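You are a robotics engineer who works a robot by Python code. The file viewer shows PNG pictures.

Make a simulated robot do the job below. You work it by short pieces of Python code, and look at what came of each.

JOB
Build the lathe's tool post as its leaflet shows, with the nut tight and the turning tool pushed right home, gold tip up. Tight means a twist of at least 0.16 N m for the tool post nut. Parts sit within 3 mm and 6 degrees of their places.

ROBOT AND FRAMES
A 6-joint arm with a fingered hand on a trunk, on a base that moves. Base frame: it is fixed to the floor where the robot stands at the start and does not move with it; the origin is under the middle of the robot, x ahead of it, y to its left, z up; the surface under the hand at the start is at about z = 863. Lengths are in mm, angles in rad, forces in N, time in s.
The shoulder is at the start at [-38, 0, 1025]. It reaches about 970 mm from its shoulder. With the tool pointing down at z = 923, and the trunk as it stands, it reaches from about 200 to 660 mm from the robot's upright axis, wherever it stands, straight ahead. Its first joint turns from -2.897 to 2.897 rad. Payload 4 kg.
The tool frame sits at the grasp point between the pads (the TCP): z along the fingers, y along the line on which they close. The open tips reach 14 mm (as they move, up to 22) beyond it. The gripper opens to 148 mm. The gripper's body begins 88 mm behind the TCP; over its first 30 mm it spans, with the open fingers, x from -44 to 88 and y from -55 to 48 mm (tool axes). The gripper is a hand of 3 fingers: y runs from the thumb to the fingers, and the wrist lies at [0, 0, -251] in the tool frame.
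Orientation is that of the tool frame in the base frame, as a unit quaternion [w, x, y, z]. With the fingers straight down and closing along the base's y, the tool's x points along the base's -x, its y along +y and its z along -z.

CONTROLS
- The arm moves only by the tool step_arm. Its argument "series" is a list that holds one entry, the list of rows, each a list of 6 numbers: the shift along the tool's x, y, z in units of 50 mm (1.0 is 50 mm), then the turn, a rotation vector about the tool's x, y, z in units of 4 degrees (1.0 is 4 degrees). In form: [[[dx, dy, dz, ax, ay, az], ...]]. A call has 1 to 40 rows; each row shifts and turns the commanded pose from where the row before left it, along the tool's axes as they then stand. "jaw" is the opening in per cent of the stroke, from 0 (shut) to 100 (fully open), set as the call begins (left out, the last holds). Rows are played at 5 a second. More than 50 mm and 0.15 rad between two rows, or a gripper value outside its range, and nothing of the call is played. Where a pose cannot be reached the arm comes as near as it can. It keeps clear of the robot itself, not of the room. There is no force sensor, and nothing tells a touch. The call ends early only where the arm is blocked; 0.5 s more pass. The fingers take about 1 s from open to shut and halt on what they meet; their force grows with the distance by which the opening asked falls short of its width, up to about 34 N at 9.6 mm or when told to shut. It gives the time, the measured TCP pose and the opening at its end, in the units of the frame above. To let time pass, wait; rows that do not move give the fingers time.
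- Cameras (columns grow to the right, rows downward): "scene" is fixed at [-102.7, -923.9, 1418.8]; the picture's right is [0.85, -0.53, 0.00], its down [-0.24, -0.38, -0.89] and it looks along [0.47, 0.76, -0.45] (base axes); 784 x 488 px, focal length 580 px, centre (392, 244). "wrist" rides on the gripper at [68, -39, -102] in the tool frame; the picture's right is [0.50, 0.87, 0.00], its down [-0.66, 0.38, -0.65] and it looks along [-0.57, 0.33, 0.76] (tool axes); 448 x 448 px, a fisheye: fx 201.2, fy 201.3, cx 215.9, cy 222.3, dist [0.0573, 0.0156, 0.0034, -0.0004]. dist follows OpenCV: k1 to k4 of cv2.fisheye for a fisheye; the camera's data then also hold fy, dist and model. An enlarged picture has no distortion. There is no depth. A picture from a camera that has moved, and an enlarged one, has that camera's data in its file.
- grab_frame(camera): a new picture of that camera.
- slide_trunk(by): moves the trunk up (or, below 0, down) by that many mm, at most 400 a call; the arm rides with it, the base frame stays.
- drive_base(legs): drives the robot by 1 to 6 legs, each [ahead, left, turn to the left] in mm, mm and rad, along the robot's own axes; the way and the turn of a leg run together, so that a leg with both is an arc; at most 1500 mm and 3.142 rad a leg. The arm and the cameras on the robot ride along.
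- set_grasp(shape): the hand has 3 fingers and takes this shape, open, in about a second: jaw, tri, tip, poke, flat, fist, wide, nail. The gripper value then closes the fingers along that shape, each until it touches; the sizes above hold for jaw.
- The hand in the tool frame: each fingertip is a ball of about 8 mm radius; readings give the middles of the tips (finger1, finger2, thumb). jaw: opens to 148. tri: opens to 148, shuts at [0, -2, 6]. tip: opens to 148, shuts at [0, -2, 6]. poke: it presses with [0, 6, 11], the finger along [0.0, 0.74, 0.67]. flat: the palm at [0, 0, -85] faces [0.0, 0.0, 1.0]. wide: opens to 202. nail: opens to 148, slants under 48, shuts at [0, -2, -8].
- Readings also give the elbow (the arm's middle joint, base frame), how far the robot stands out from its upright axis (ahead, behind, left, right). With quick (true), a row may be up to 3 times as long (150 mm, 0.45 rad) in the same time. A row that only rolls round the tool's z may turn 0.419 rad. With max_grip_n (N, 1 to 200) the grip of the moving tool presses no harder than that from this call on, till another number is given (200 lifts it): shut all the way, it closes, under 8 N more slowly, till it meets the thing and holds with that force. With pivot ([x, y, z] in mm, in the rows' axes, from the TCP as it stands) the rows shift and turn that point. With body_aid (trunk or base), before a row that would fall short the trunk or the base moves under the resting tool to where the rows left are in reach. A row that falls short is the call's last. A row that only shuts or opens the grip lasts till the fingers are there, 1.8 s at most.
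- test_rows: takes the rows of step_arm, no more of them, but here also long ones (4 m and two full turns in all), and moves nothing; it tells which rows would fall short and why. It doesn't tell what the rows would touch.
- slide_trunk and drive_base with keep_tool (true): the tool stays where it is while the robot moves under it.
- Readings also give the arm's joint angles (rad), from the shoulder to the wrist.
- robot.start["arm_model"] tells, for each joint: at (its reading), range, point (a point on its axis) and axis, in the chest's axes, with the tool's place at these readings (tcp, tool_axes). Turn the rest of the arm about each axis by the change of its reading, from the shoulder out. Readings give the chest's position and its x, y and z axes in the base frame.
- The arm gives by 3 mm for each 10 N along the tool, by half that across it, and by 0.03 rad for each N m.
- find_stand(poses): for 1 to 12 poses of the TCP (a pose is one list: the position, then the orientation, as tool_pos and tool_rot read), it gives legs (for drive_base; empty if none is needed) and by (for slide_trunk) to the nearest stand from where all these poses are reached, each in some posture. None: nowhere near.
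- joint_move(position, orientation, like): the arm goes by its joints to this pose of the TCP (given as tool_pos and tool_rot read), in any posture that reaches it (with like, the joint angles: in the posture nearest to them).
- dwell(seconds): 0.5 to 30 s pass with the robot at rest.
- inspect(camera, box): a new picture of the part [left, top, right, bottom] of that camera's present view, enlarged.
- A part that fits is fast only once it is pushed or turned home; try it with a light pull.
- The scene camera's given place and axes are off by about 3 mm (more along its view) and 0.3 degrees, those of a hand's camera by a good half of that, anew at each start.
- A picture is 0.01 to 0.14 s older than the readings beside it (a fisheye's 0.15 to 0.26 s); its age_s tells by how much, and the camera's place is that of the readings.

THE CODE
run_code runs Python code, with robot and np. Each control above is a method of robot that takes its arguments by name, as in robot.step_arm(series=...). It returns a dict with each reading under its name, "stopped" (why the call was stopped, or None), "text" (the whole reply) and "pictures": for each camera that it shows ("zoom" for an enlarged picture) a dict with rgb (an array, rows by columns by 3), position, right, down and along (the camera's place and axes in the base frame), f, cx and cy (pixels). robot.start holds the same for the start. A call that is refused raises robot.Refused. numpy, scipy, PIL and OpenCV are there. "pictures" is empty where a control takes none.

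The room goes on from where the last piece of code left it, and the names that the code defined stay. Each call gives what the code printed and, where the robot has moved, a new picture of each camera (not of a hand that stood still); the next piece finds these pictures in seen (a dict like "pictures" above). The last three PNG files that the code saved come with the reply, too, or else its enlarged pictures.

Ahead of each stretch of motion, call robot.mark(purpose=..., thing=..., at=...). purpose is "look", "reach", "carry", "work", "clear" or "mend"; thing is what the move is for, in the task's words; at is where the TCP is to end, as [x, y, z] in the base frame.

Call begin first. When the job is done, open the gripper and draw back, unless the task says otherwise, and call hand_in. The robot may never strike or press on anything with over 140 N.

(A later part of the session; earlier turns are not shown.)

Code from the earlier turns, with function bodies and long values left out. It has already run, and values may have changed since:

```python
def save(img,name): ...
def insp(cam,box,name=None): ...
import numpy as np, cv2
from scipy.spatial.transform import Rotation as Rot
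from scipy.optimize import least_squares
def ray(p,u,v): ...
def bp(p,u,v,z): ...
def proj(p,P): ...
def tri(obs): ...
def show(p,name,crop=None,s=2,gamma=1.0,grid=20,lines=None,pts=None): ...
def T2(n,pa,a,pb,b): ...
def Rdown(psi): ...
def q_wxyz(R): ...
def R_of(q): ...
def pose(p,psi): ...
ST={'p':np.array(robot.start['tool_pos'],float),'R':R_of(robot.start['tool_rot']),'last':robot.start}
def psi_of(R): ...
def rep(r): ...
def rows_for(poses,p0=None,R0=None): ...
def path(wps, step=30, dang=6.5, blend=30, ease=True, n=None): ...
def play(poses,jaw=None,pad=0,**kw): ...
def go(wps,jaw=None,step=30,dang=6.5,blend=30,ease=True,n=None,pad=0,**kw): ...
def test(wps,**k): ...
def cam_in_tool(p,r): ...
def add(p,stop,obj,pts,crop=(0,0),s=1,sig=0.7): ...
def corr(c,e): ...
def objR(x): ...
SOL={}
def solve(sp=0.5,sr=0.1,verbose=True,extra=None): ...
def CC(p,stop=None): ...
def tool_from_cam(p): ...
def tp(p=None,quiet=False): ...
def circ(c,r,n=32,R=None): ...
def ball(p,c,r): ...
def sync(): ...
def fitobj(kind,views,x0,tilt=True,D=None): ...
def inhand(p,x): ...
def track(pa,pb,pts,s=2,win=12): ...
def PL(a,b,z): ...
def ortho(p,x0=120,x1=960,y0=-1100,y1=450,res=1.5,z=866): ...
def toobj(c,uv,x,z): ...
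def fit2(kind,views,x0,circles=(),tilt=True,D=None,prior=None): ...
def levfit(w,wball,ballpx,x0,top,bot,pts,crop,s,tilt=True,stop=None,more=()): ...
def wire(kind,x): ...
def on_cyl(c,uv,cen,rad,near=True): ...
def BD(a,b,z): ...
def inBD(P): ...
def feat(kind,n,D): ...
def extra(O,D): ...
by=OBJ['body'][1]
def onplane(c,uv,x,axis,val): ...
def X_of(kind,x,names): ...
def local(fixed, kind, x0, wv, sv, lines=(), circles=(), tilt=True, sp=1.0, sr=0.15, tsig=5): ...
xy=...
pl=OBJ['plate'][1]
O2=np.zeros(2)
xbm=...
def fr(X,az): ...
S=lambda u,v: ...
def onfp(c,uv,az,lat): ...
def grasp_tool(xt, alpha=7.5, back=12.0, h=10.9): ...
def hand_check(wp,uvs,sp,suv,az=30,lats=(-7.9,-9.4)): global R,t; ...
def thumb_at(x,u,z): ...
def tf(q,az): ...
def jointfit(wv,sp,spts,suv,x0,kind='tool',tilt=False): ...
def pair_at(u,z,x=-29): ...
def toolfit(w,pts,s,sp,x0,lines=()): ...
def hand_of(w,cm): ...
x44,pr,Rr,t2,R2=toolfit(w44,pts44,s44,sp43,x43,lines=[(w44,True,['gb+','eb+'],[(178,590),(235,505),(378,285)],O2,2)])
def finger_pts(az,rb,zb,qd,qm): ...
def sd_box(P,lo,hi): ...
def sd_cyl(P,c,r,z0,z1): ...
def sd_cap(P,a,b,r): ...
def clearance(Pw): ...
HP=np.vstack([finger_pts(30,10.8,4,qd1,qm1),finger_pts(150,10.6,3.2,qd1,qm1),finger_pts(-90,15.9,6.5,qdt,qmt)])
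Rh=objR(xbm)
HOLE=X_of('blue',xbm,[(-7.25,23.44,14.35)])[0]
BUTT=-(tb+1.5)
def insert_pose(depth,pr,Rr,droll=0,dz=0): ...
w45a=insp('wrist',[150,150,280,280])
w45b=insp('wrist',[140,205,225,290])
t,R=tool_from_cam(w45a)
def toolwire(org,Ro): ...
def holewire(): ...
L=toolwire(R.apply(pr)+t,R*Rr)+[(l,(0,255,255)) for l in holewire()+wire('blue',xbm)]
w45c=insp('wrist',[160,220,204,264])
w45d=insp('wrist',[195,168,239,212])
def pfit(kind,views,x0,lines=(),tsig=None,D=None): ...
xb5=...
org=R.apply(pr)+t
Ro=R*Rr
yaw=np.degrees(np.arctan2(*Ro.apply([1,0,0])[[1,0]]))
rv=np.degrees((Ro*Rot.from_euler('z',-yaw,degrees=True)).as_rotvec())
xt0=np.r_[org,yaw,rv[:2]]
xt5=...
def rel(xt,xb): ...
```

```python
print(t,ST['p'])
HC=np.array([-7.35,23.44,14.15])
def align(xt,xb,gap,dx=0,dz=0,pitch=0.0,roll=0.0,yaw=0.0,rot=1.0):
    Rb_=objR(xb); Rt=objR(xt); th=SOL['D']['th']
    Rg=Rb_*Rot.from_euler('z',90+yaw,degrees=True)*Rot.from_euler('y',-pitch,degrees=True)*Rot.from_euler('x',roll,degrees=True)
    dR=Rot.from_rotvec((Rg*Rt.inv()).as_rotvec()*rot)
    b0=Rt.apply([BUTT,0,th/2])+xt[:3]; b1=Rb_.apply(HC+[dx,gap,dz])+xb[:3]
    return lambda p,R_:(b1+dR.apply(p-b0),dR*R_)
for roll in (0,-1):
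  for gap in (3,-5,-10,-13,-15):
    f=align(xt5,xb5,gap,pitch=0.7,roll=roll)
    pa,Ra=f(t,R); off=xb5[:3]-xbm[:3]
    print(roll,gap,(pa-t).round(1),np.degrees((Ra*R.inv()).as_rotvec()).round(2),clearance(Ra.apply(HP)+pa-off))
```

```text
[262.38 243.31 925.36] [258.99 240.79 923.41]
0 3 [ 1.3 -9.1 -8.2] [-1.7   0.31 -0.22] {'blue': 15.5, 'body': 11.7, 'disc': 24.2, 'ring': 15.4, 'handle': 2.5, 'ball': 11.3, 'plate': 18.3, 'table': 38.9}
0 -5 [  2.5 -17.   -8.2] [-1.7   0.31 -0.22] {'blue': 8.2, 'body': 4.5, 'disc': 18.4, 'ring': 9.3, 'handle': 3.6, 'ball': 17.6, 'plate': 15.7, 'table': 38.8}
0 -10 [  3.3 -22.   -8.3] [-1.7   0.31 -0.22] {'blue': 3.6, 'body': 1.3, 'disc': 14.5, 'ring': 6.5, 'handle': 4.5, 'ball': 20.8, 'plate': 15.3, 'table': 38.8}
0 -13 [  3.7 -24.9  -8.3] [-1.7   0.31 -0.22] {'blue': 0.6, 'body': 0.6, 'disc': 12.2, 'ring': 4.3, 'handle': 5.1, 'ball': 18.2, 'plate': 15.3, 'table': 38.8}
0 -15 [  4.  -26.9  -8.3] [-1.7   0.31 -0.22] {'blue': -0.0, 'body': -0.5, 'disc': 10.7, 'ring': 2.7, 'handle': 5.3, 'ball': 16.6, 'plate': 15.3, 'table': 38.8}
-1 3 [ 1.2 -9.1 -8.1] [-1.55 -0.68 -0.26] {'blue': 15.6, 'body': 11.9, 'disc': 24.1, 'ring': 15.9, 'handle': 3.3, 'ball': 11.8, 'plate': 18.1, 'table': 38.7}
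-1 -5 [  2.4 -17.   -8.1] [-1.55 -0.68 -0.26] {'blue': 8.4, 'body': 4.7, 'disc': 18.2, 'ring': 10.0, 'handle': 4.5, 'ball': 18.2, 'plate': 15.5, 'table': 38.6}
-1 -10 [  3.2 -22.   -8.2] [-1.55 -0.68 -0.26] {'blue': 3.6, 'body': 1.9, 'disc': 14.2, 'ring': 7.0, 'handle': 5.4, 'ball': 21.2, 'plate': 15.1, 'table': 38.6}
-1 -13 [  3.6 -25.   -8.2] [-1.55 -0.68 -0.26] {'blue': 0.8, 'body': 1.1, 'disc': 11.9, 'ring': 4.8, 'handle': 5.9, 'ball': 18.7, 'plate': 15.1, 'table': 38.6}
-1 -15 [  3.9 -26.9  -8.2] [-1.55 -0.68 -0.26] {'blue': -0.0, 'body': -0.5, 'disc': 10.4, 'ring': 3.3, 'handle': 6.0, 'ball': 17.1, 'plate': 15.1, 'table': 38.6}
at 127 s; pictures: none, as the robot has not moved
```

```python
r=robot.grab_frame(camera='wrist'); print(r['text'][:600])
w45e=insp('wrist',[140,200,290,350])
zt=by[2]+50
_,cm=local([(w45c,'blue',xbm,{'ot+':(31,666),'ob+':(184,240),'ib+':(684,459),'it+':(607,893)},O2,2),(w45b,'blue',xbm,{'ot+':(216,510),'ob+':(305,256),'it+':(557,644),'ib+':(600,387),'ot-':(42,779)},O2,2)],None,None,[],[],sp=2.0,sr=0.4)
print(hand_of(w45e,cm))
c=cm(w45e)
bc=BD(0,64.3,zt+20); d=bc-c['position']; d/=np.linalg.norm(d); u=np.cross(d,[0,0,1]); u/=np.linalg.norm(u); v=np.cross(d,u)
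L=[np.array([bc+7.5*(np.cos(a)*u+np.sin(a)*v) for a in np.linspace(0,2*np.pi,40)]),np.array([BD(0,19,zt+7),bc])]+wire('blue',xbm)+[circ(BD(0,0,zt+11.4),19.7)]+[circ(X_of('plate',pl,['b++'])[0],4)]
show(c,'a.png',s=2,gamma=0.55,lines=L)
```

```text
taken
cam corr [-1.34  1.63 -2.28  0.44  0.01 -0.44] obj [] sd [] rms 0.85 max 1.5
(array([260.69, 243.25, 927.57]), Rotation.from_matrix(array([[-0.18,  0.98, -0.02],
                            [ 0.98,  0.18, -0.02],
                            [-0.01, -0.02, -1.  ]])))
at 127 s; pictures: a.png
```

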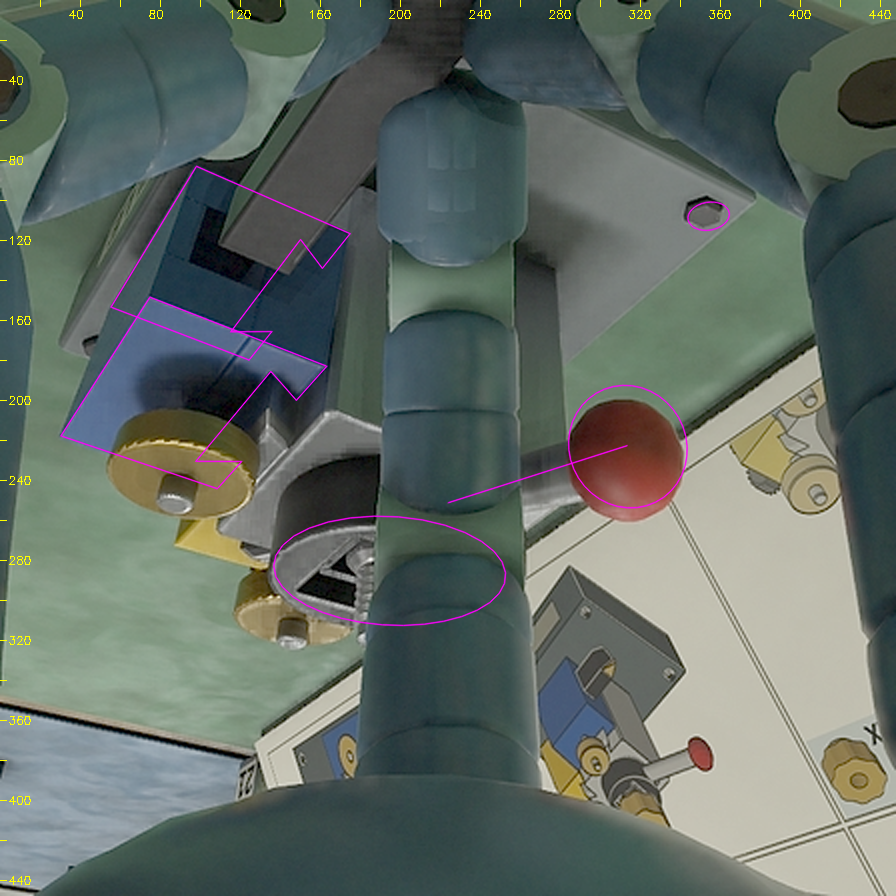

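```python
FB=[(w45c,'blue',xbm,{'ot+':(31,666),'ob+':(184,240),'ib+':(684,459),'it+':(607,893)},O2,2),(w45b,'blue',xbm,{'ot+':(216,510),'ob+':(305,256),'it+':(557,644),'ib+':(600,387),'ot-':(42,779)},O2,2)]
FE=[(w45e,'blue',xbm,{'screw':(175,501)},O2,2),(w45e,'yellow',xy,{'screw':(291,634)},O2,2),(w45e,'plate',pl,{'b++':(705,212)},O2,2)]
_,cm=local(FB+FE,None,None,[],[],sp=2.0,sr=0.5)
print(hand_of(w45e,cm)[0])
for p,k,xx,pts,cr,s in FB+FE: print(k,(proj(cm(p),X_of(k,xx,pts))*2-np.array(list(pts.values()))).round(0).tolist())
print(proj(cm(w45e),bc[None])*2)
print(robot.test_rows(series=[[[0,0,0,0,0,0]]])['text'])
```

```text
cam corr [-1.34  0.87 -2.58  0.19  0.04 -0.4 ] obj [] sd [] rms 1.24 max 4.1
[260.53 243.56 927.63]
blue [[1.0, 3.0], [-1.0, 1.0], [-0.0, 0.0], [1.0, -1.0]]
blue [[-1.0, -0.0], [-1.0, -0.0], [-1.0, -2.0], [1.0, -2.0], [1.0, -3.0]]
blue [[-1.0, 1.0]]
yellow [[-1.0, 6.0]]
plate [[2.0, 3.0]]
[[625.31 444.89]]
every row is in reach
fingertips at the last pose, as now bent (base frame): [[267.0, 251.0, 920.0], [270.0, 235.0, 920.0], [246.0, 240.0, 918.0]]
at 127 s; pictures: scene, wrist
```

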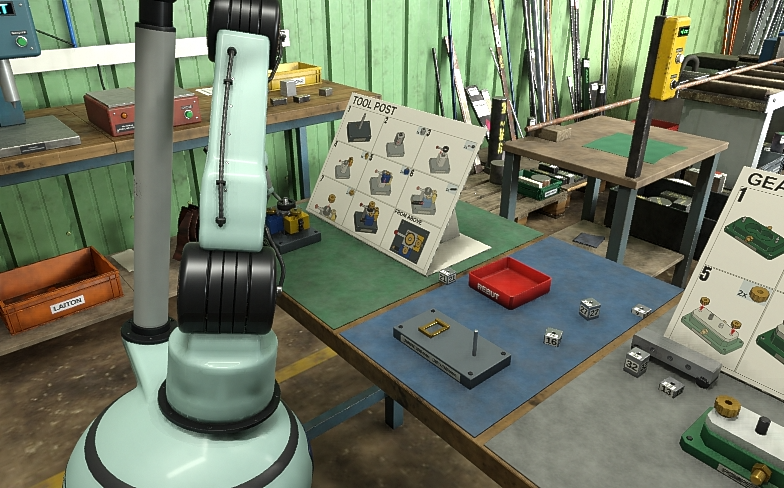

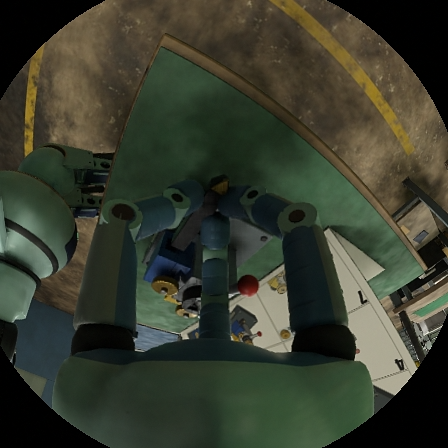

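```python
f=align(xt5,xb5,3.5,pitch=0.7,roll=-1,dz=0.6)
pa,Ra=f(t,R); dp=pa-t; dR=Ra*R.inv(); print(dp)
robot.mark(purpose='carry',thing='turning tool',at=[float(v) for v in (ST['p']+dp).round(0)])
r=go([(ST['p']+dp,dR*ST['R'])],n=3,pad=1)
robot.dwell(seconds=0.5)
w46c=insp('wrist',[160,220,204,264]); w46b=insp('wrist',[140,205,225,290]); w46d=insp('wrist',[195,168,239,212])
show(CC(w46c),'a.png',s=2,gamma=0.5);show(CC(w46b),'b.png',s=2,gamma=0.5);show(CC(w46d),'c.png',s=2,gamma=0.5)
print(tool_from_cam(w46c)[0])
```

```text
[ 1.13 -8.65 -7.48]
t 128.3 pos [262.9, 233.7, 917.0] psi -80.52 lean [-0.09 -2.77] w 15.3 stop None | cmd [260.13 232.15 915.93] -80.17
  tips [[8.7, 6.8, 3.4], [-9.0, 6.5, 2.8], [-0.3, -15.9, 6.5]] J [-1.236, 0.485, 0.0, 1.597, -0.222, 1.054, 1.192]
[263.06 234.27 916.25]
at 129 s; pictures: scene, wrist, a.png, b.png, c.png
```

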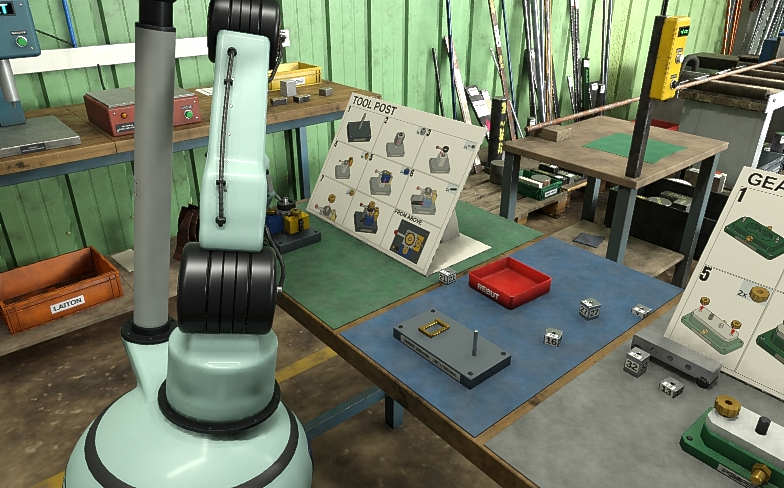

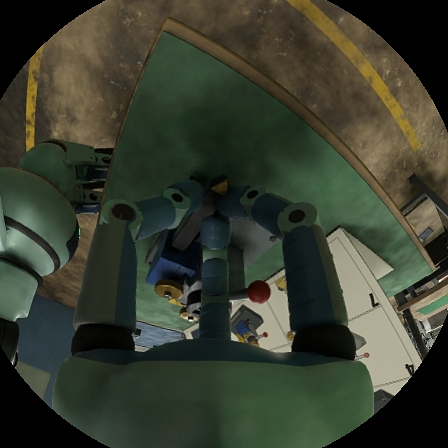

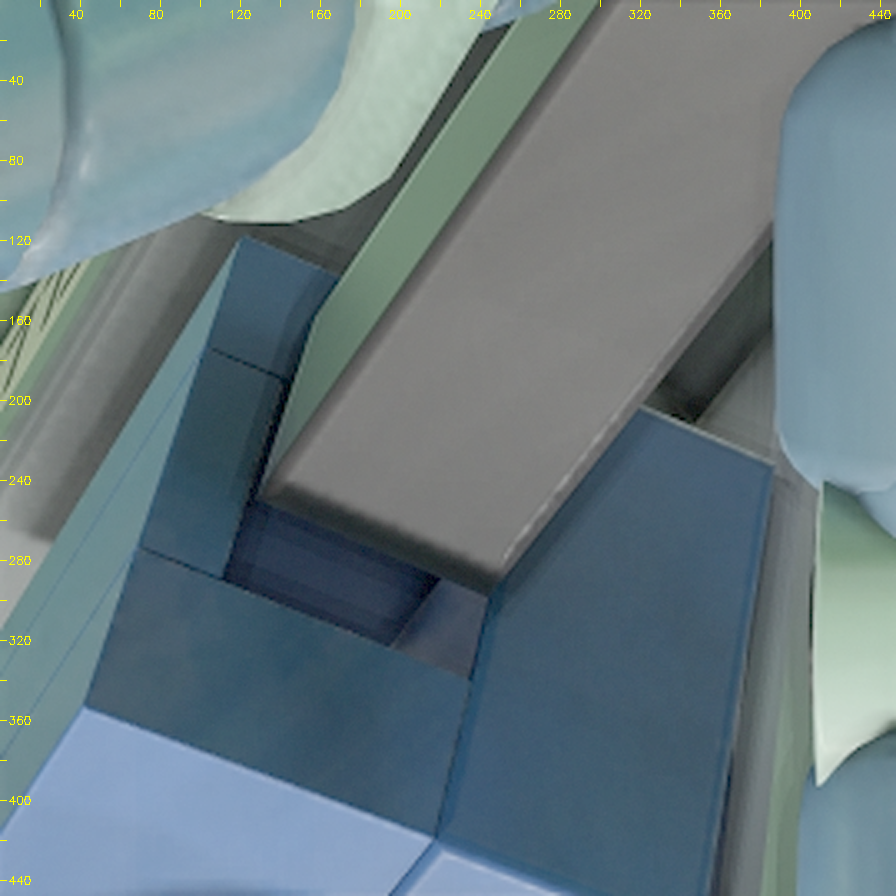

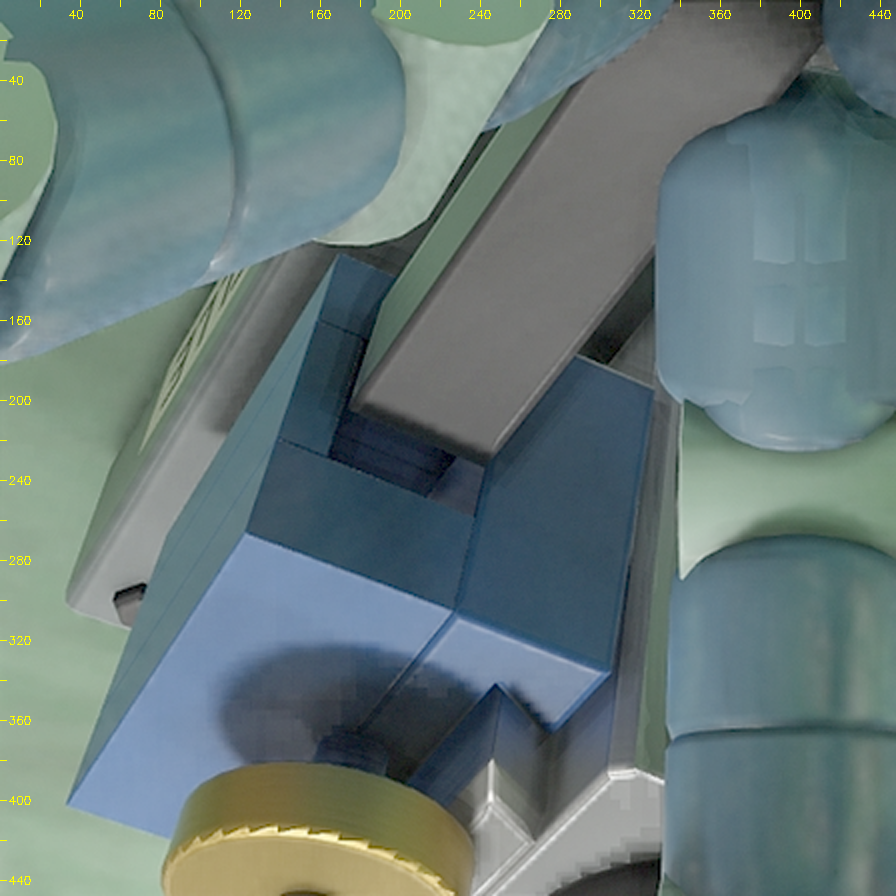

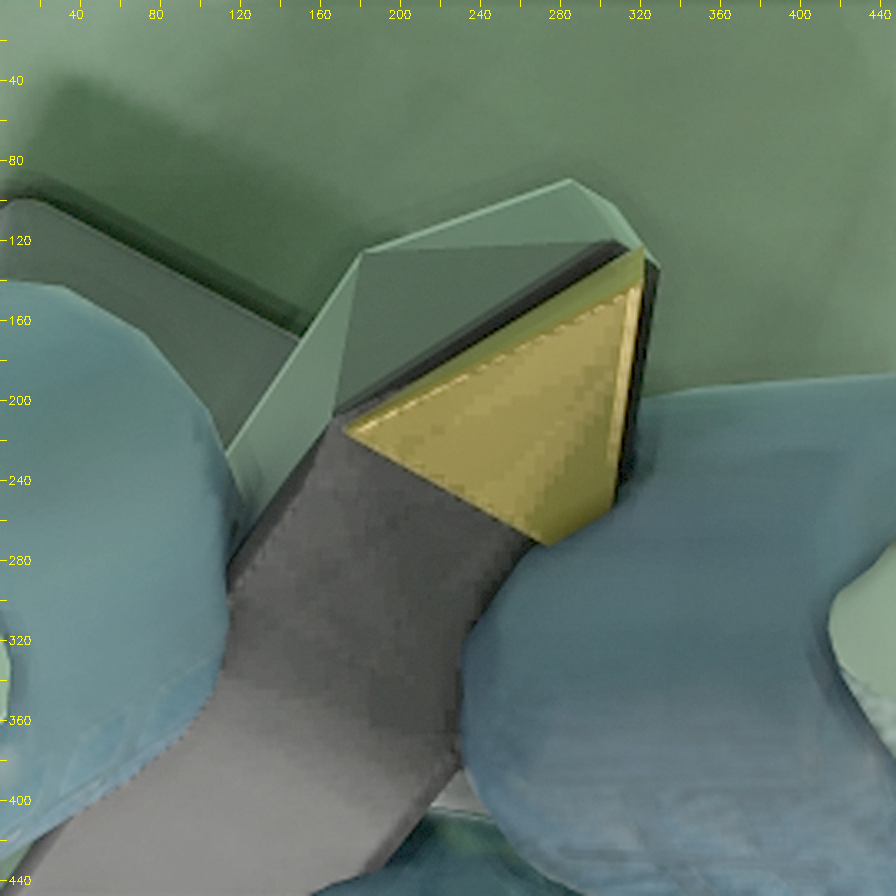

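```python
t6,R6=tool_from_cam(w46c)
xb6=pfit('blue',[(w46c,{'ot+':(85,707),'ob+':(245,236),'ib+':(774,466)}),(w46b,{'ot+':(246,533),'ob+':(338,255),'it+':(611,672),'ib+':(654,391),'ot-':(66,803)})],xbm,tsig=1.0)
for uv in [(223,580),(287,380),(469,680)]:
    print(onplane(CC(w46c),np.array(uv)/2,xb6,1,23.44))
pr5=R.inv().apply(xt5[:3]-t); Rr5=R.inv()*objR(xt5)
def xof(org,Ro):
    yaw=np.degrees(np.arctan2(*Ro.apply([1,0,0])[[1,0]])); rv=np.degrees((Ro*Rot.from_euler('z',-yaw,degrees=True)).as_rotvec())
    x=least_squares(lambda q:(objR(np.r_[org,q]).inv()*Ro).as_rotvec(),[yaw,rv[0],rv[1]]).x
    return np.r_[org,x]
xt6=xof(R6.apply(pr5)+t6,R6*Rr5); rel(xt6,xb6)
rel(xof(R6.apply(pr)+t6,R6*Rr),xb6)
# where the butt's corners would be for several assumed gaps
for g in (1.5,3,5,7,9):
    print(g,[onplane(CC(w46c),np.array(uv)/2,xb6,1,23.44+g).round(1).tolist() for uv in [(256,497),(316,316),(488,598)]])
```

```text
blue [276.97 160.84 897.34   8.54   0.61  -1.63] sd [0.2  0.38 0.31 0.25 0.24 0.23] res [0.1, 0.3, -0.7, 0.6, 0.1, 0.4, -0.1, -0.1, 0.4, -0.4, 0.0, -0.3, 0.2, -0.3, -0.1, -0.2, -0.3, -0.3]
[-13.68  23.44  20.39]
[-13.56  23.44   7.58]
[-1.07 23.44 20.51]
butt centre [-8.11 26.16 12.86] shoulder centre [-7.86 90.21 13.7 ] axis [ 0.22 57.29  0.75] up [-0.81 -0.75 57.29]
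butt centre [-7.66 24.7  12.3 ] shoulder centre [-7.4  88.74 11.04] axis [ 0.24 57.28 -1.13] up [-1.74  1.14 57.26]
1.5 [[-13.6, 24.9, 16.3], [-13.4, 24.9, 4.3], [-1.5, 24.9, 16.7]]
3 [[-13.9, 26.4, 17.6], [-13.7, 26.4, 5.7], [-1.9, 26.4, 17.9]]
5 [[-14.3, 28.4, 19.2], [-14.1, 28.4, 7.5], [-2.5, 28.4, 19.6]]
7 [[-14.7, 30.4, 20.9], [-14.5, 30.4, 9.3], [-3.1, 30.4, 21.2]]
9 [[-15.1, 32.4, 22.5], [-14.9, 32.4, 11.2], [-3.7, 32.4, 22.9]]
at 129 s; pictures: none, as the robot has not moved
```

```python
Rbl=objR(xb6)
robot.mark(purpose='work',thing='turning tool',at=[float(v) for v in (ST['p']+Rbl.apply([0.7,-15,1.0])).round(0)])
p0=ST['p'].copy(); R0=ST['R']
ps=[(p0+Rbl.apply(d),R0) for d in [(0.7,-0.8,1.0),(0.7,-2.2,1.0),(0.7,-3.8,1.0),(0.7,-5.6,1.0),(0.7,-7.5,1.0)]]
r=play(ps)
w47c=insp('wrist',[160,220,204,264]); w47b=insp('wrist',[140,205,225,290]); w47d=insp('wrist',[195,168,239,212])
show(CC(w47c),'a.png',s=2,gamma=0.5);show(CC(w47b),'b.png',s=2,gamma=0.5);show(CC(w47d),'c.png',s=2,gamma=0.5)
print(tool_from_cam(w47c)[0])
```

```text
t 130.1 pos [263.9, 229.7, 916.8] psi -80.77 lean [-0.13 -2.45] w 15.7 stop None | cmd [261.91 224.82 916.9 ] -80.17
  tips [[9.9, 6.1, 3.5], [-8.6, 6.4, 3.2], [0.3, -17.4, 5.0]] J [-1.229, 0.469, 0.0, 1.614, -0.218, 1.044, 1.187]
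[263.78 230.36 918.22]
at 130 s; pictures: scene, wrist, a.png, b.png, c.png
```

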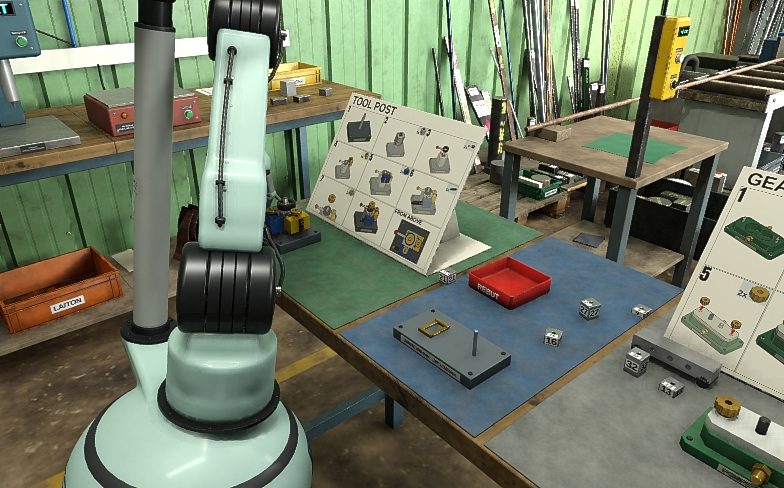

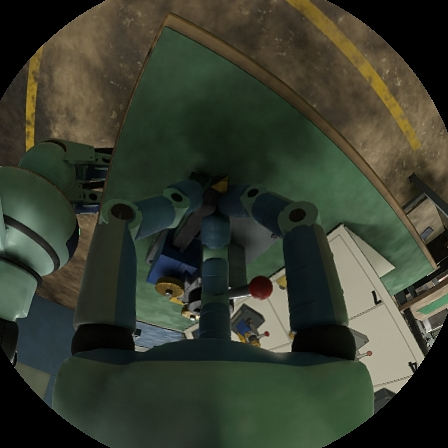

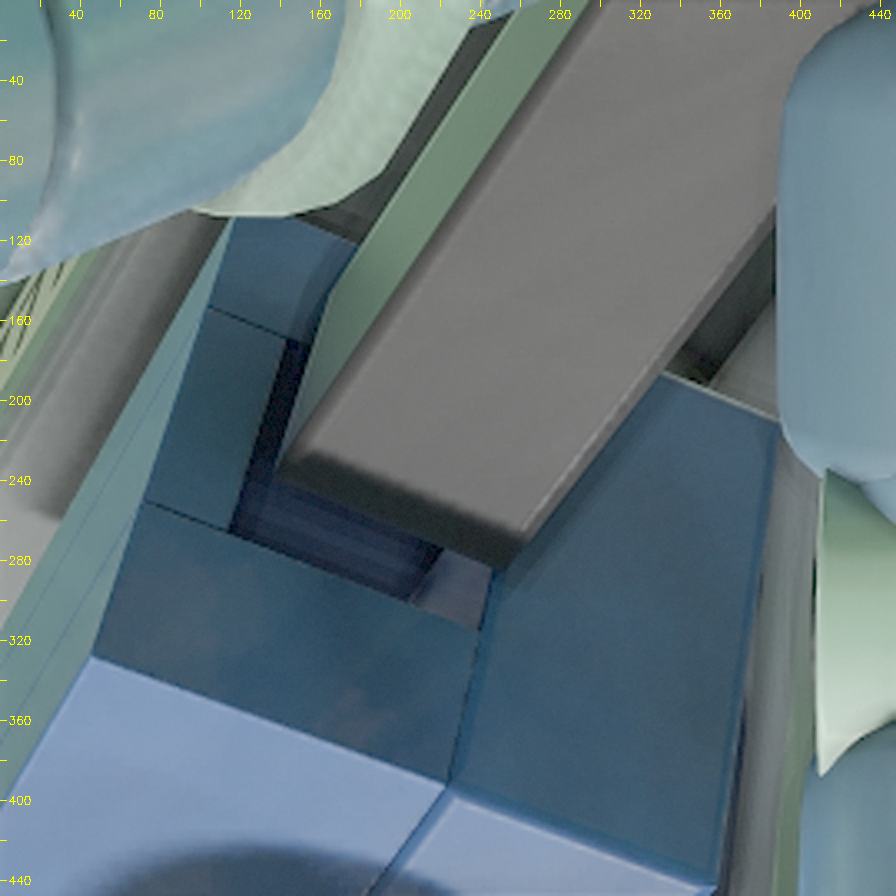

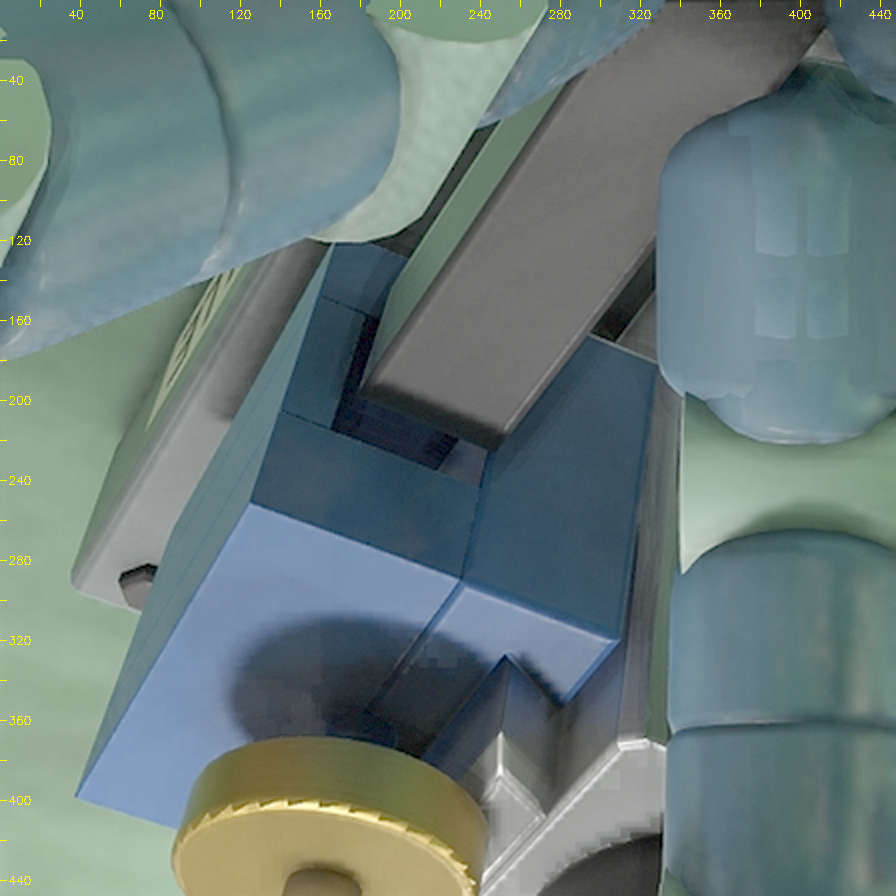

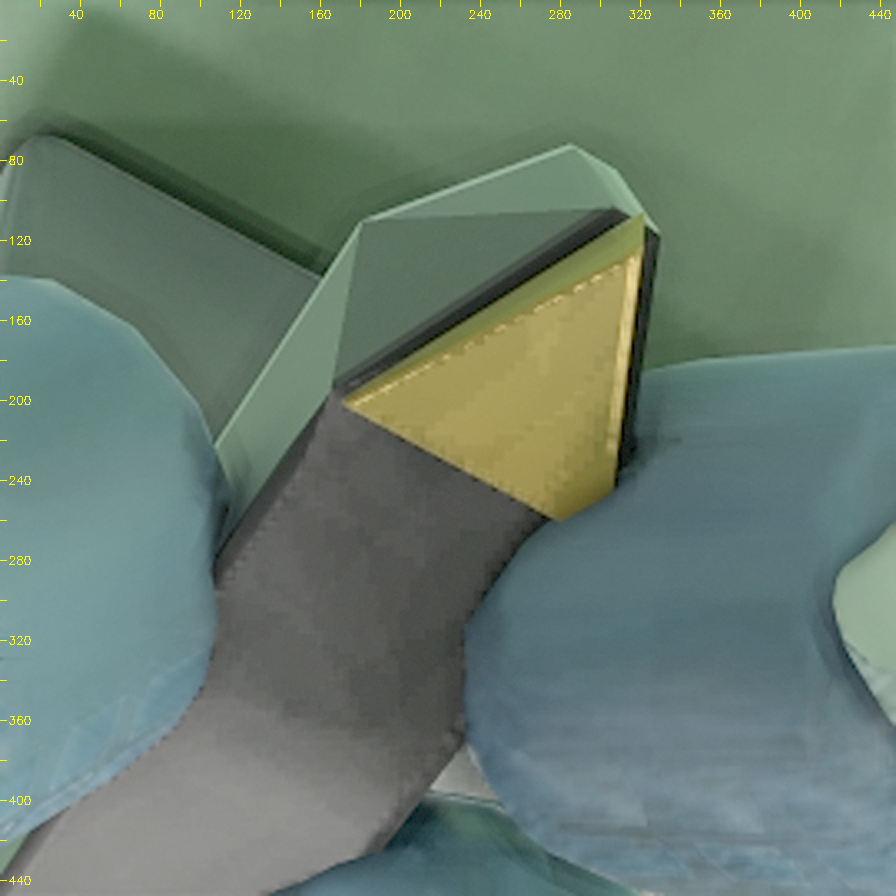

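```python
t7,R7=tool_from_cam(w47c)
xb7=pfit('blue',[(w47c,{'ot+':(91,657),'it+':(716,885),(-13.68,23.44,20.39):(229,531),(-13.6,23.44,7.65):(289,338),(-1.05,23.44,20.5):(478,631)}),(w47b,{'ot+':(251,504),'it+':(620,640),'ot-':(76,796)})],xb6,tsig=0.5)
for g in (0,1.5,3,4.5):
    print(g,[onplane(CC(w47c),np.array(uv)/2,xb7,1,23.44+g).round(1).tolist() for uv in [(275,470),(331,291),(511,575)]])
xt7=pfit('tool',[(w47c,{'e+':(275,470),'eb+':(331,291),'e-':(511,575)}),(w47d,{'g+':(331,390),'gb+':(362,221)})],xt6,
   lines=[(w47c,['e-','g-'],[(667,372),(776,232)]),(w47c,['eb+','gb+'],[(515,12)]),(w47d,['eb+','gb+'],[(216,446)]),(w47d,['e-','g-'],[(462,746),(385,846)])])
rel(xt7,xb7)
w47e=insp('wrist',[168,232,198,262]); show(CC(w47e),'a.png',s=2,gamma=0.4)
```

```text
blue [277.07 159.04 898.68   9.89  -0.43  -1.73] sd [0.26 0.53 0.36 0.26 0.25 0.3 ] res [-0.0, 0.4, 0.5, 0.7, -0.2, 0.6, -0.2, 0.1, 0.2, -0.1, -0.8, -0.2, 0.4, -0.4, 0.2, -1.2, -2.1, -0.2]
0 [[-12.4, 23.4, 15.8], [-12.2, 23.4, 3.6], [-0.1, 23.4, 16.6]]
1.5 [[-12.7, 24.9, 17.1], [-12.5, 24.9, 5.0], [-0.5, 24.9, 17.9]]
3 [[-13.0, 26.4, 18.4], [-12.8, 26.4, 6.5], [-0.9, 26.4, 19.2]]
4.5 [[-13.2, 27.9, 19.7], [-13.1, 27.9, 8.0], [-1.3, 27.9, 20.5]]
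tool [255.43 246.28 907.59  99.19   2.42  -1.7 ] sd [0.29 0.43 0.75 0.14 0.41 0.51] res [0.7, 2.3, 1.4, 0.2, -1.2, -1.0, 0.3, 1.2, 0.5, -1.3, -1.3, -1.3, 0.6, -0.3, 0.1, -0.1]
butt centre [-6.93 25.28 13.  ] shoulder centre [-6.11 89.25 16.14] axis [ 0.73 57.22  2.81] up [-0.46 -2.81 57.23]
at 130 s; pictures: a.png
```

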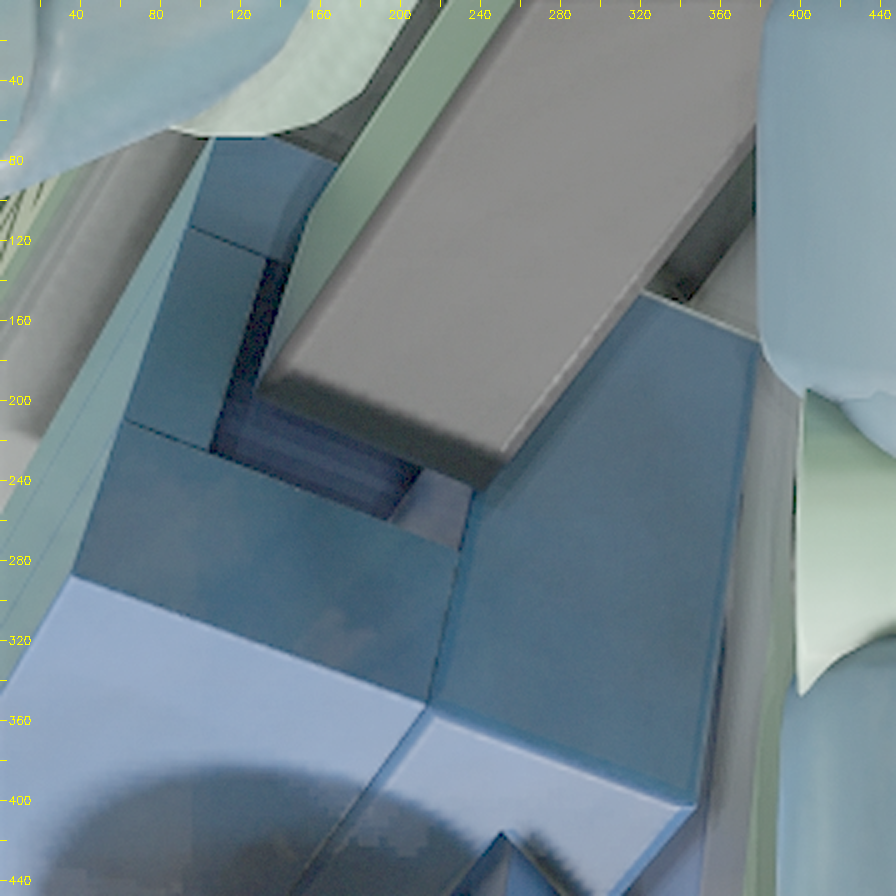

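```python
robot.mark(purpose='mend',thing='turning tool',at=[float(v) for v in (p0+Rbl.apply([0.4,-0.5,2.6])).round(0)])
ps=[(p0+Rbl.apply(d),R0) for d in [(0.5,-2.5,1.6),(0.4,-0.3,2.6),(0.4,-0.3,2.6)]]
r=play(ps)
w48c=insp('wrist',[160,220,204,264]); w48b=insp('wrist',[140,205,225,290]); w48d=insp('wrist',[195,168,239,212])
show(CC(w48c),'a.png',s=2,gamma=0.5);show(CC(w48b),'b.png',s=2,gamma=0.5);show(CC(w48d),'c.png',s=2,gamma=0.5)
print(tool_from_cam(w48c)[0])
```

```text
t 131.1 pos [263.2, 232.8, 917.9] psi -80.52 lean [-0.17 -2.86] w 15.7 stop None | cmd [260.5  231.88 918.54] -80.17
  tips [[7.5, 6.8, 3.2], [-6.9, 7.6, 2.9], [-0.4, -16.1, 6.1]] J [-1.236, 0.482, 0.0, 1.595, -0.22, 1.059, 1.19]
[263.81 232.53 918.51]
at 131 s; pictures: scene, wrist, a.png, b.png, c.png
```

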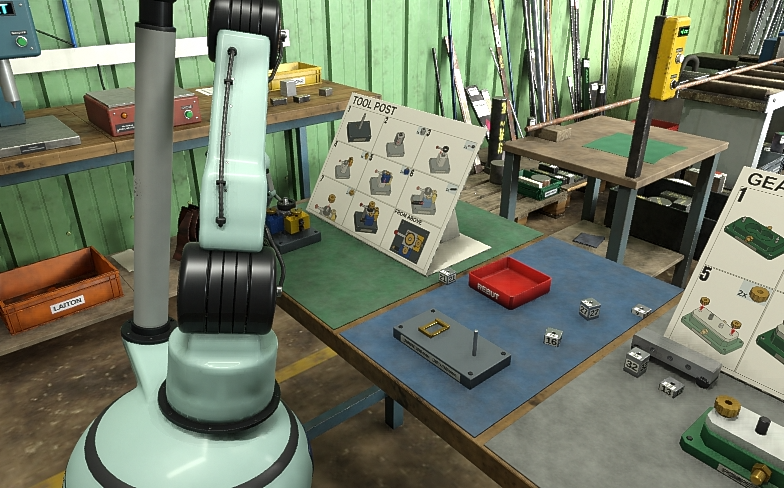

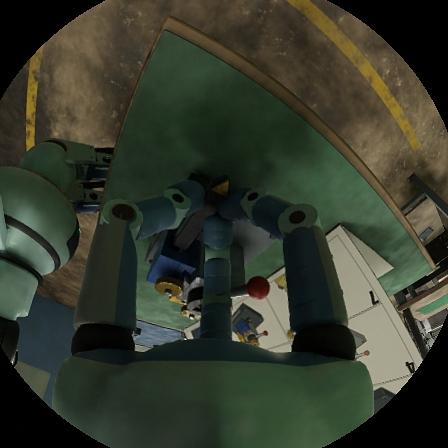

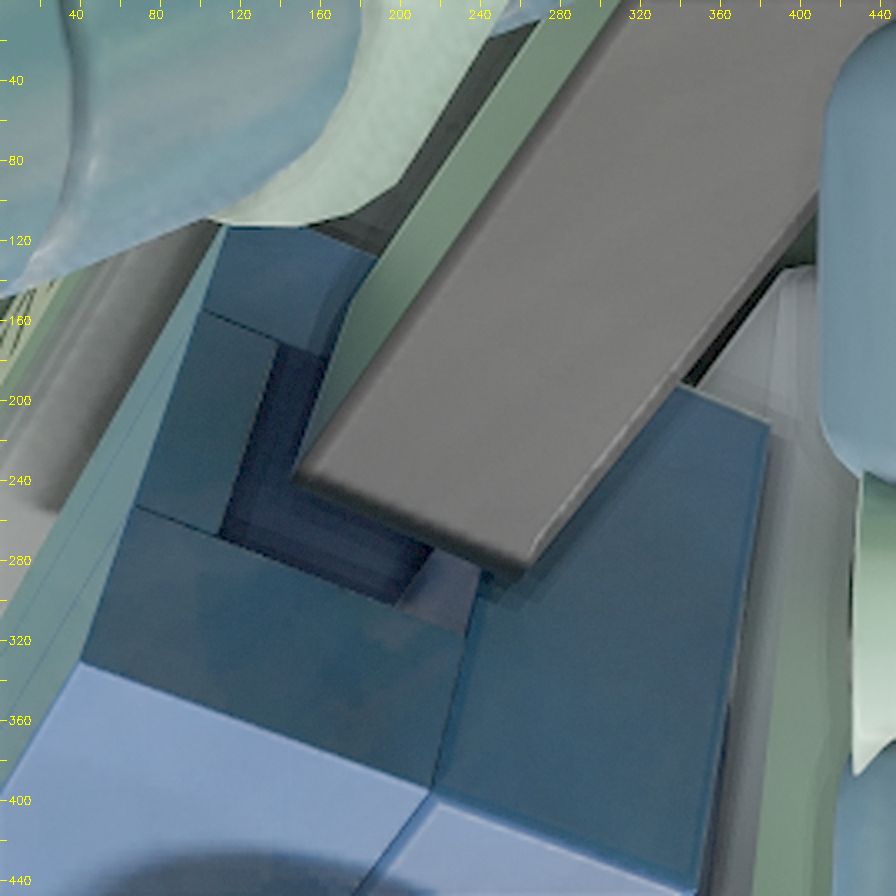

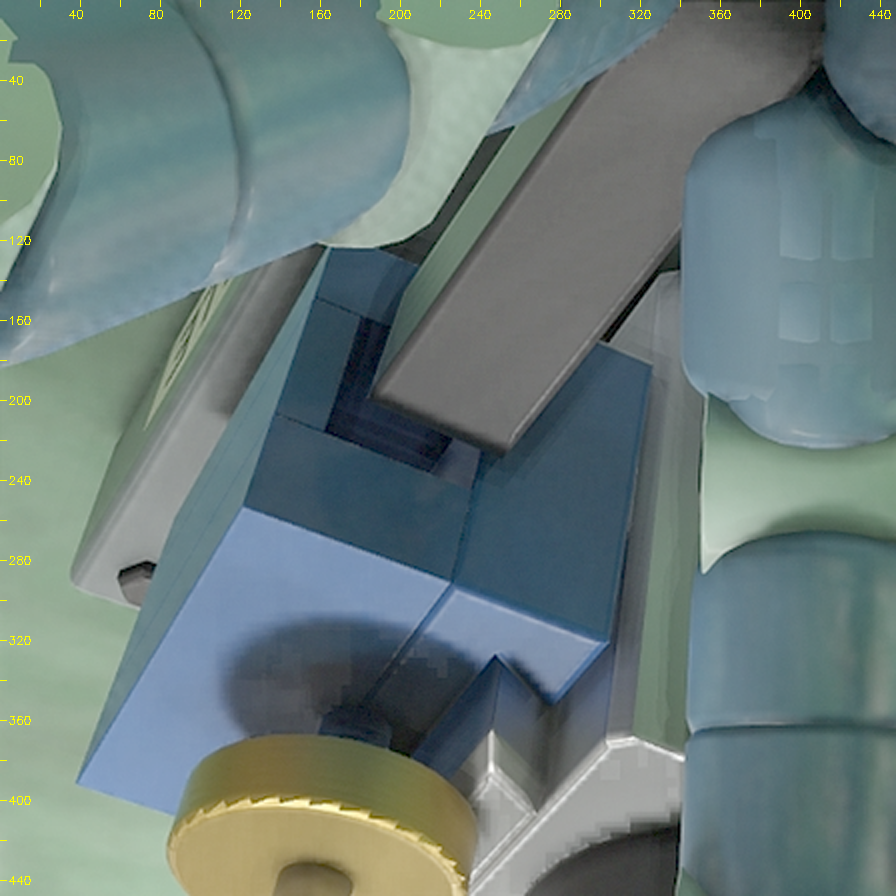

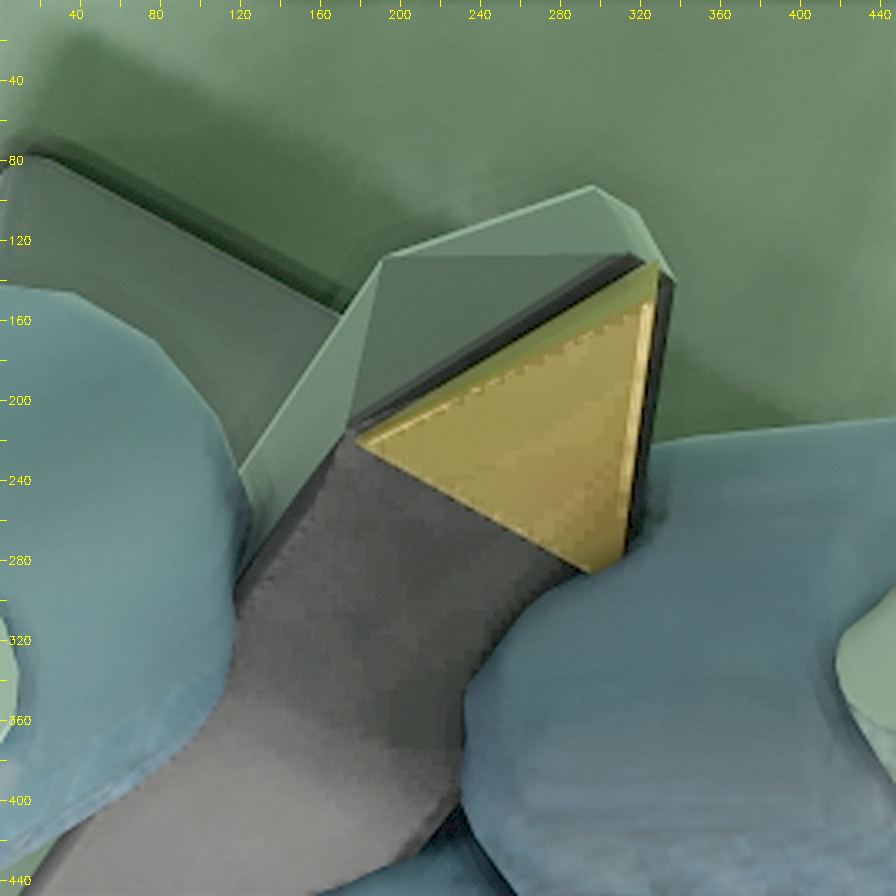

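```python
t8,R8=tool_from_cam(w48c)
H1,H2,H3=(-13.68,23.44,20.39),(-13.6,23.44,7.65),(-1.05,23.44,20.5)
xb8=pfit('blue',[(w48c,{'ot+':(80,661),'it+':(698,891),'ib+':(771,423),H1:(218,537),H2:(279,342),H3:(466,636)}),(w48b,{'ot+':(243,506),'it+':(610,643),'ot-':(77,782),'ib+':(652,364)})],xb6,tsig=0.5)
for g in (0,1.5,3,4.5):
    print(g,[onplane(CC(w48c),np.array(uv)/2,xb8,1,23.44+g).round(1).tolist() for uv in [(293,477),(349,298),(528,575)]])
xt8=pfit('tool',[(w48c,{'e+':(293,477),'eb+':(349,298),'e-':(528,575)}),(w48d,{'g+':(347,429),'gb+':(382,258)})],xt6,
   lines=[(w48c,['e-','g-'],[(678,386),(815,208)]),(w48c,['eb+','gb+'],[(540,22)]),(w48d,['eb+','gb+'],[(238,474)]),(w48d,['e-','g-'],[(460,802),(420,852)])])
rel(xt8,xb8)
```

```text
blue [277.46 159.63 897.63   9.92   0.61  -1.67] sd [0.22 0.39 0.31 0.24 0.22 0.22] res [0.0, 0.7, 0.2, -0.1, 0.2, 0.3, -0.1, 0.1, 0.4, -0.1, -0.3, -0.5, -0.1, 0.2, -0.2, -0.9, -0.3, -0.0, 0.4, 0.2, 0.0, -0.1]
0 [[-11.1, 23.4, 15.4], [-10.9, 23.4, 3.2], [1.4, 23.4, 15.7]]
1.5 [[-11.4, 24.9, 16.6], [-11.2, 24.9, 4.6], [0.9, 24.9, 17.0]]
3 [[-11.6, 26.4, 17.9], [-11.5, 26.4, 6.0], [0.5, 26.4, 18.2]]
4.5 [[-11.9, 27.9, 19.1], [-11.8, 27.9, 7.4], [0.1, 27.9, 19.4]]
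tool [257.13 247.41 907.4   99.     2.97  -1.8 ] sd [0.3  0.44 0.76 0.15 0.4  0.52] res [0.9, 1.5, 1.7, -0.4, -1.8, 0.1, 1.0, 1.6, 0.5, -1.2, -0.9, 0.4, -0.0, -0.5, -0.8, -0.9]
butt centre [-5.72 25.79 12.76] shoulder centre [-4.67 89.79 15.34] axis [ 0.94 57.24  2.31] up [-0.54 -2.3  57.25]
at 131 s; pictures: none, as the robot has not moved
```

```python
w48e=insp('wrist',[145,245,200,305]); show(CC(w48e),'a.png',s=2,gamma=0.5)
print(X_of('blue',np.r_[0,0,0,0,0,0],['screw','ot+']))
```

```text
[[  0.     0.    47.43]
 [-17.83  23.44  29.66]]
at 131 s; pictures: a.png
```

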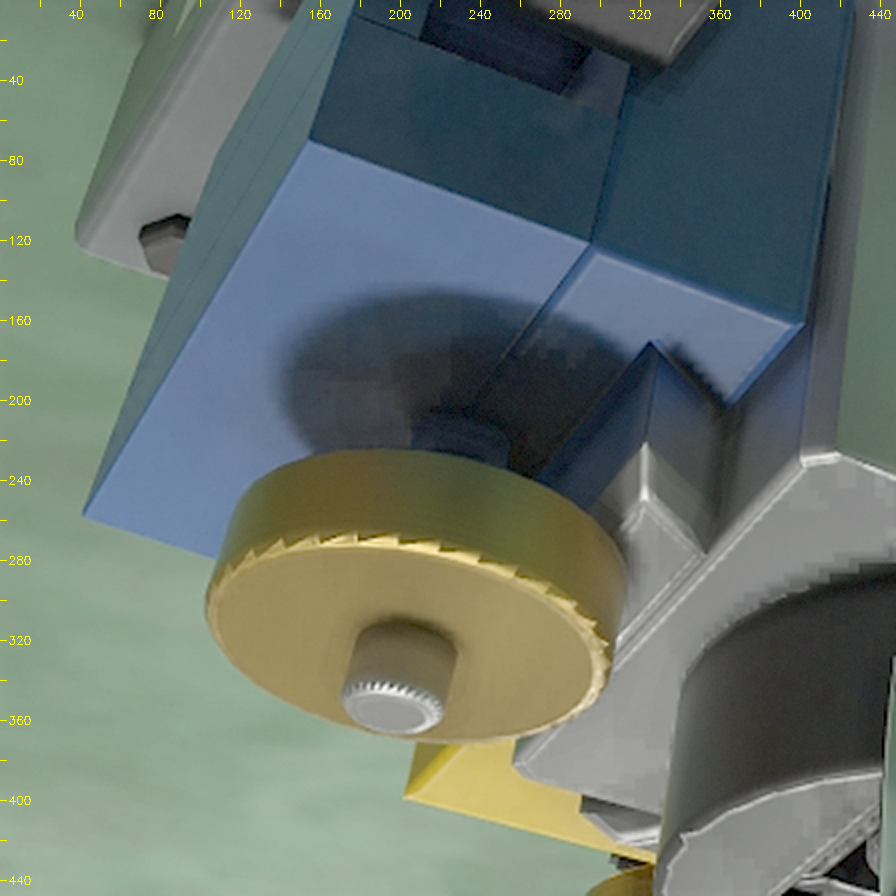

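```python
c=CC(w48e)
def cfit(P):
    P=np.array(P)[:,:2]; s=least_squares(lambda q:np.linalg.norm(P-q[:2],axis=1)-q[2],[0,0,11.5]); return s.x,s.fun.round(2)
sh=[(283,385),(288,412),(305,442),(296,348),(330,315),(380,297),(440,291),(500,298),(560,313),(615,336),(680,355),(715,395)]
P=[toobj(c,np.array(uv)/2,xb8,29.66) for uv in sh]; print(np.round(P,1).tolist()); print(cfit(P[:10]),cfit(P))
rim=[(207,612),(230,566),(290,538),(370,531),(450,543),(530,572),(590,618),(610,668),(580,714),(500,743),(440,741),(330,728),(250,684)]
for z in (42.5,43,43.5,44):
    print(z,cfit([toobj(c,np.array(uv)/2,xb8,z) for uv in rim])[0])
print(toobj(c,np.array((393,710))/2,xb8,47.43))
def band(p,A,B,name):
    # profile along the tool's top, from the butt edge towards the tip
    im=cv2.cvtColor(p['rgb'],cv2.COLOR_RGB2GRAY).astype(np.float32); out=[]
    A=np.array(A)/2;B=np.array(B)/2; d=np.array([0.62,-0.785])
    ss=np.arange(-6,40,1.0); pr_=np.mean([[cv2.getRectSubPix(im,(1,1),tuple(A+(B-A)*k+d*s-0.5))[0,0] for s in ss] for k in np.linspace(0.3,0.7,9)],0)
    print(name,pr_.round(0).astype(int).tolist())
band(w46c,(256,497),(488,598),'46');band(w47c,(275,470),(511,575),'47');band(w48c,(293,477),(528,575),'48')
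```

```text
[[-11.4, -0.8, 29.7], [-10.2, -3.6, 29.7], [-8.2, -6.3, 29.7], [-12.0, 3.5, 29.7], [-11.3, 8.1, 29.7], [-9.4, 11.5, 29.7], [-6.6, 14.2, 29.7], [-3.4, 15.5, 29.7], [0.2, 16.1, 29.7], [3.8, 15.8, 29.7], [7.9, 16.2, 29.7], [11.4, 13.5, 29.7]]
(array([ 0.7 ,  3.35, 12.89]), array([-0.12, -0.02,  0.17, -0.22,  0.04,  0.14,  0.17, -0.04, -0.09, -0.03])) (array([ 1.93,  2.95, 13.87]), array([-0.03, -0.13, -0.21,  0.05,  0.36,  0.38,  0.24, -0.21, -0.56, -0.86,  0.67,  0.32]))
42.5 [ 0.44 -1.94 12.34]
43 [ 0.22 -0.96 12.26]
43.5 [-0.01  0.01 12.18]
44 [-0.23  0.99 12.1 ]
[ 0.2  -0.23 47.43]
46 [8, 6, 6, 7, 6, 7, 9, 9, 9, 8, 8, 8, 8, 8, 9, 9, 11, 13, 17, 23, 31, 39, 46, 52, 57, 59, 60, 61, 61, 61, 61, 61, 61, 61, 61, 62, 61, 61, 61, 61, 61, 62, 62, 62, 62, 62]
47 [5, 5, 5, 5, 7, 8, 7, 7, 7, 7, 7, 7, 7, 7, 7, 7, 7, 7, 7, 7, 8, 9, 10, 13, 18, 24, 31, 38, 44, 49, 52, 54, 54, 55, 55, 55, 55, 55, 55, 55, 55, 55, 55, 55, 55, 55]
48 [8, 8, 8, 7, 7, 7, 7, 8, 9, 12, 16, 21, 29, 36, 43, 48, 51, 53, 54, 54, 54, 54, 54, 54, 54, 54, 54, 54, 54, 54, 54, 54, 54, 55, 55, 55, 55, 54, 54, 55, 55, 55, 55, 55, 55, 55]
at 131 s; pictures: none, as the robot has not moved
```

```python
im=cv2.cvtColor(w48e['rgb'],cv2.COLOR_RGB2GRAY).astype(np.float32)
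def edge_on(an):
    rr=np.arange(9,21,0.1); Q=objR(xb8).apply(np.c_[rr*np.cos(an),rr*np.sin(an),np.full(len(rr),29.66)])+xb8[:3]
    v=np.array([cv2.getRectSubPix(im,(1,1),tuple(q-0.5))[0,0] for q in proj(c,Q)]); m=(v[:15].mean()+v[-15:].mean())/2
    i=np.where(v<m)[0].max(); return rr[i]*np.array([np.cos(an),np.sin(an)])
E=[edge_on(np.radians(a)) for a in (75,85,100,110,120,130,140)]; print(np.round(E,2).tolist())
s=least_squares(lambda q:np.linalg.norm(np.array(E)-q,axis=1)-12.2,[0,3]); print(s.x,s.fun.round(2))
k=s.x[1]/13.84
for nm,p,xb_,A,B,s_ in [('46',w46c,xb6,(256,497),(488,598),14.3),('47',w47c,xb7,(275,470),(511,575),20.2),('48',w48c,xb8,(293,477),(528,575),6.5)]:
    uv=(np.array(A)+np.array(B))/4; q=uv+np.array([0.62,-0.785])*s_
    kk=k+np.radians(xb_[4]-xb8[4])
    for kk_ in (kk-0.03,kk,kk+0.03):
        z=least_squares(lambda z:toobj(CC(p),q,xb_,z[0])[1]-23.44-(29.66-z[0])*kk_,[18.]).x[0]
        print(nm,round(kk_,3),'butt top edge middle',toobj(CC(p),uv,xb_,z).round(2))
```

```text
[[4.12, 15.36], [1.39, 15.84], [-2.74, 15.56], [-5.4, 14.85], [-7.7, 13.34], [-9.77, 11.64], [-10.95, 9.19]]
[-0.14  3.8 ] [ 0.12 -0.06 -0.15  0.04 -0.03  0.22 -0.12]
46 0.244 butt top edge middle [-7.57 24.68 16.32]
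46 0.274 butt top edge middle [-7.65 25.02 16.59]
46 0.304 butt top edge middle [-7.73 25.33 16.85]
47 0.226 butt top edge middle [-6.36 23.69 16.42]
47 0.256 butt top edge middle [-6.44 24.02 16.71]
47 0.286 butt top edge middle [-6.51 24.34 16.98]
48 0.244 butt top edge middle [-5.42 25.55 17.29]
48 0.274 butt top edge middle [-5.49 25.85 17.54]
48 0.304 butt top edge middle [-5.56 26.15 17.79]
at 131 s; pictures: none, as the robot has not moved
```

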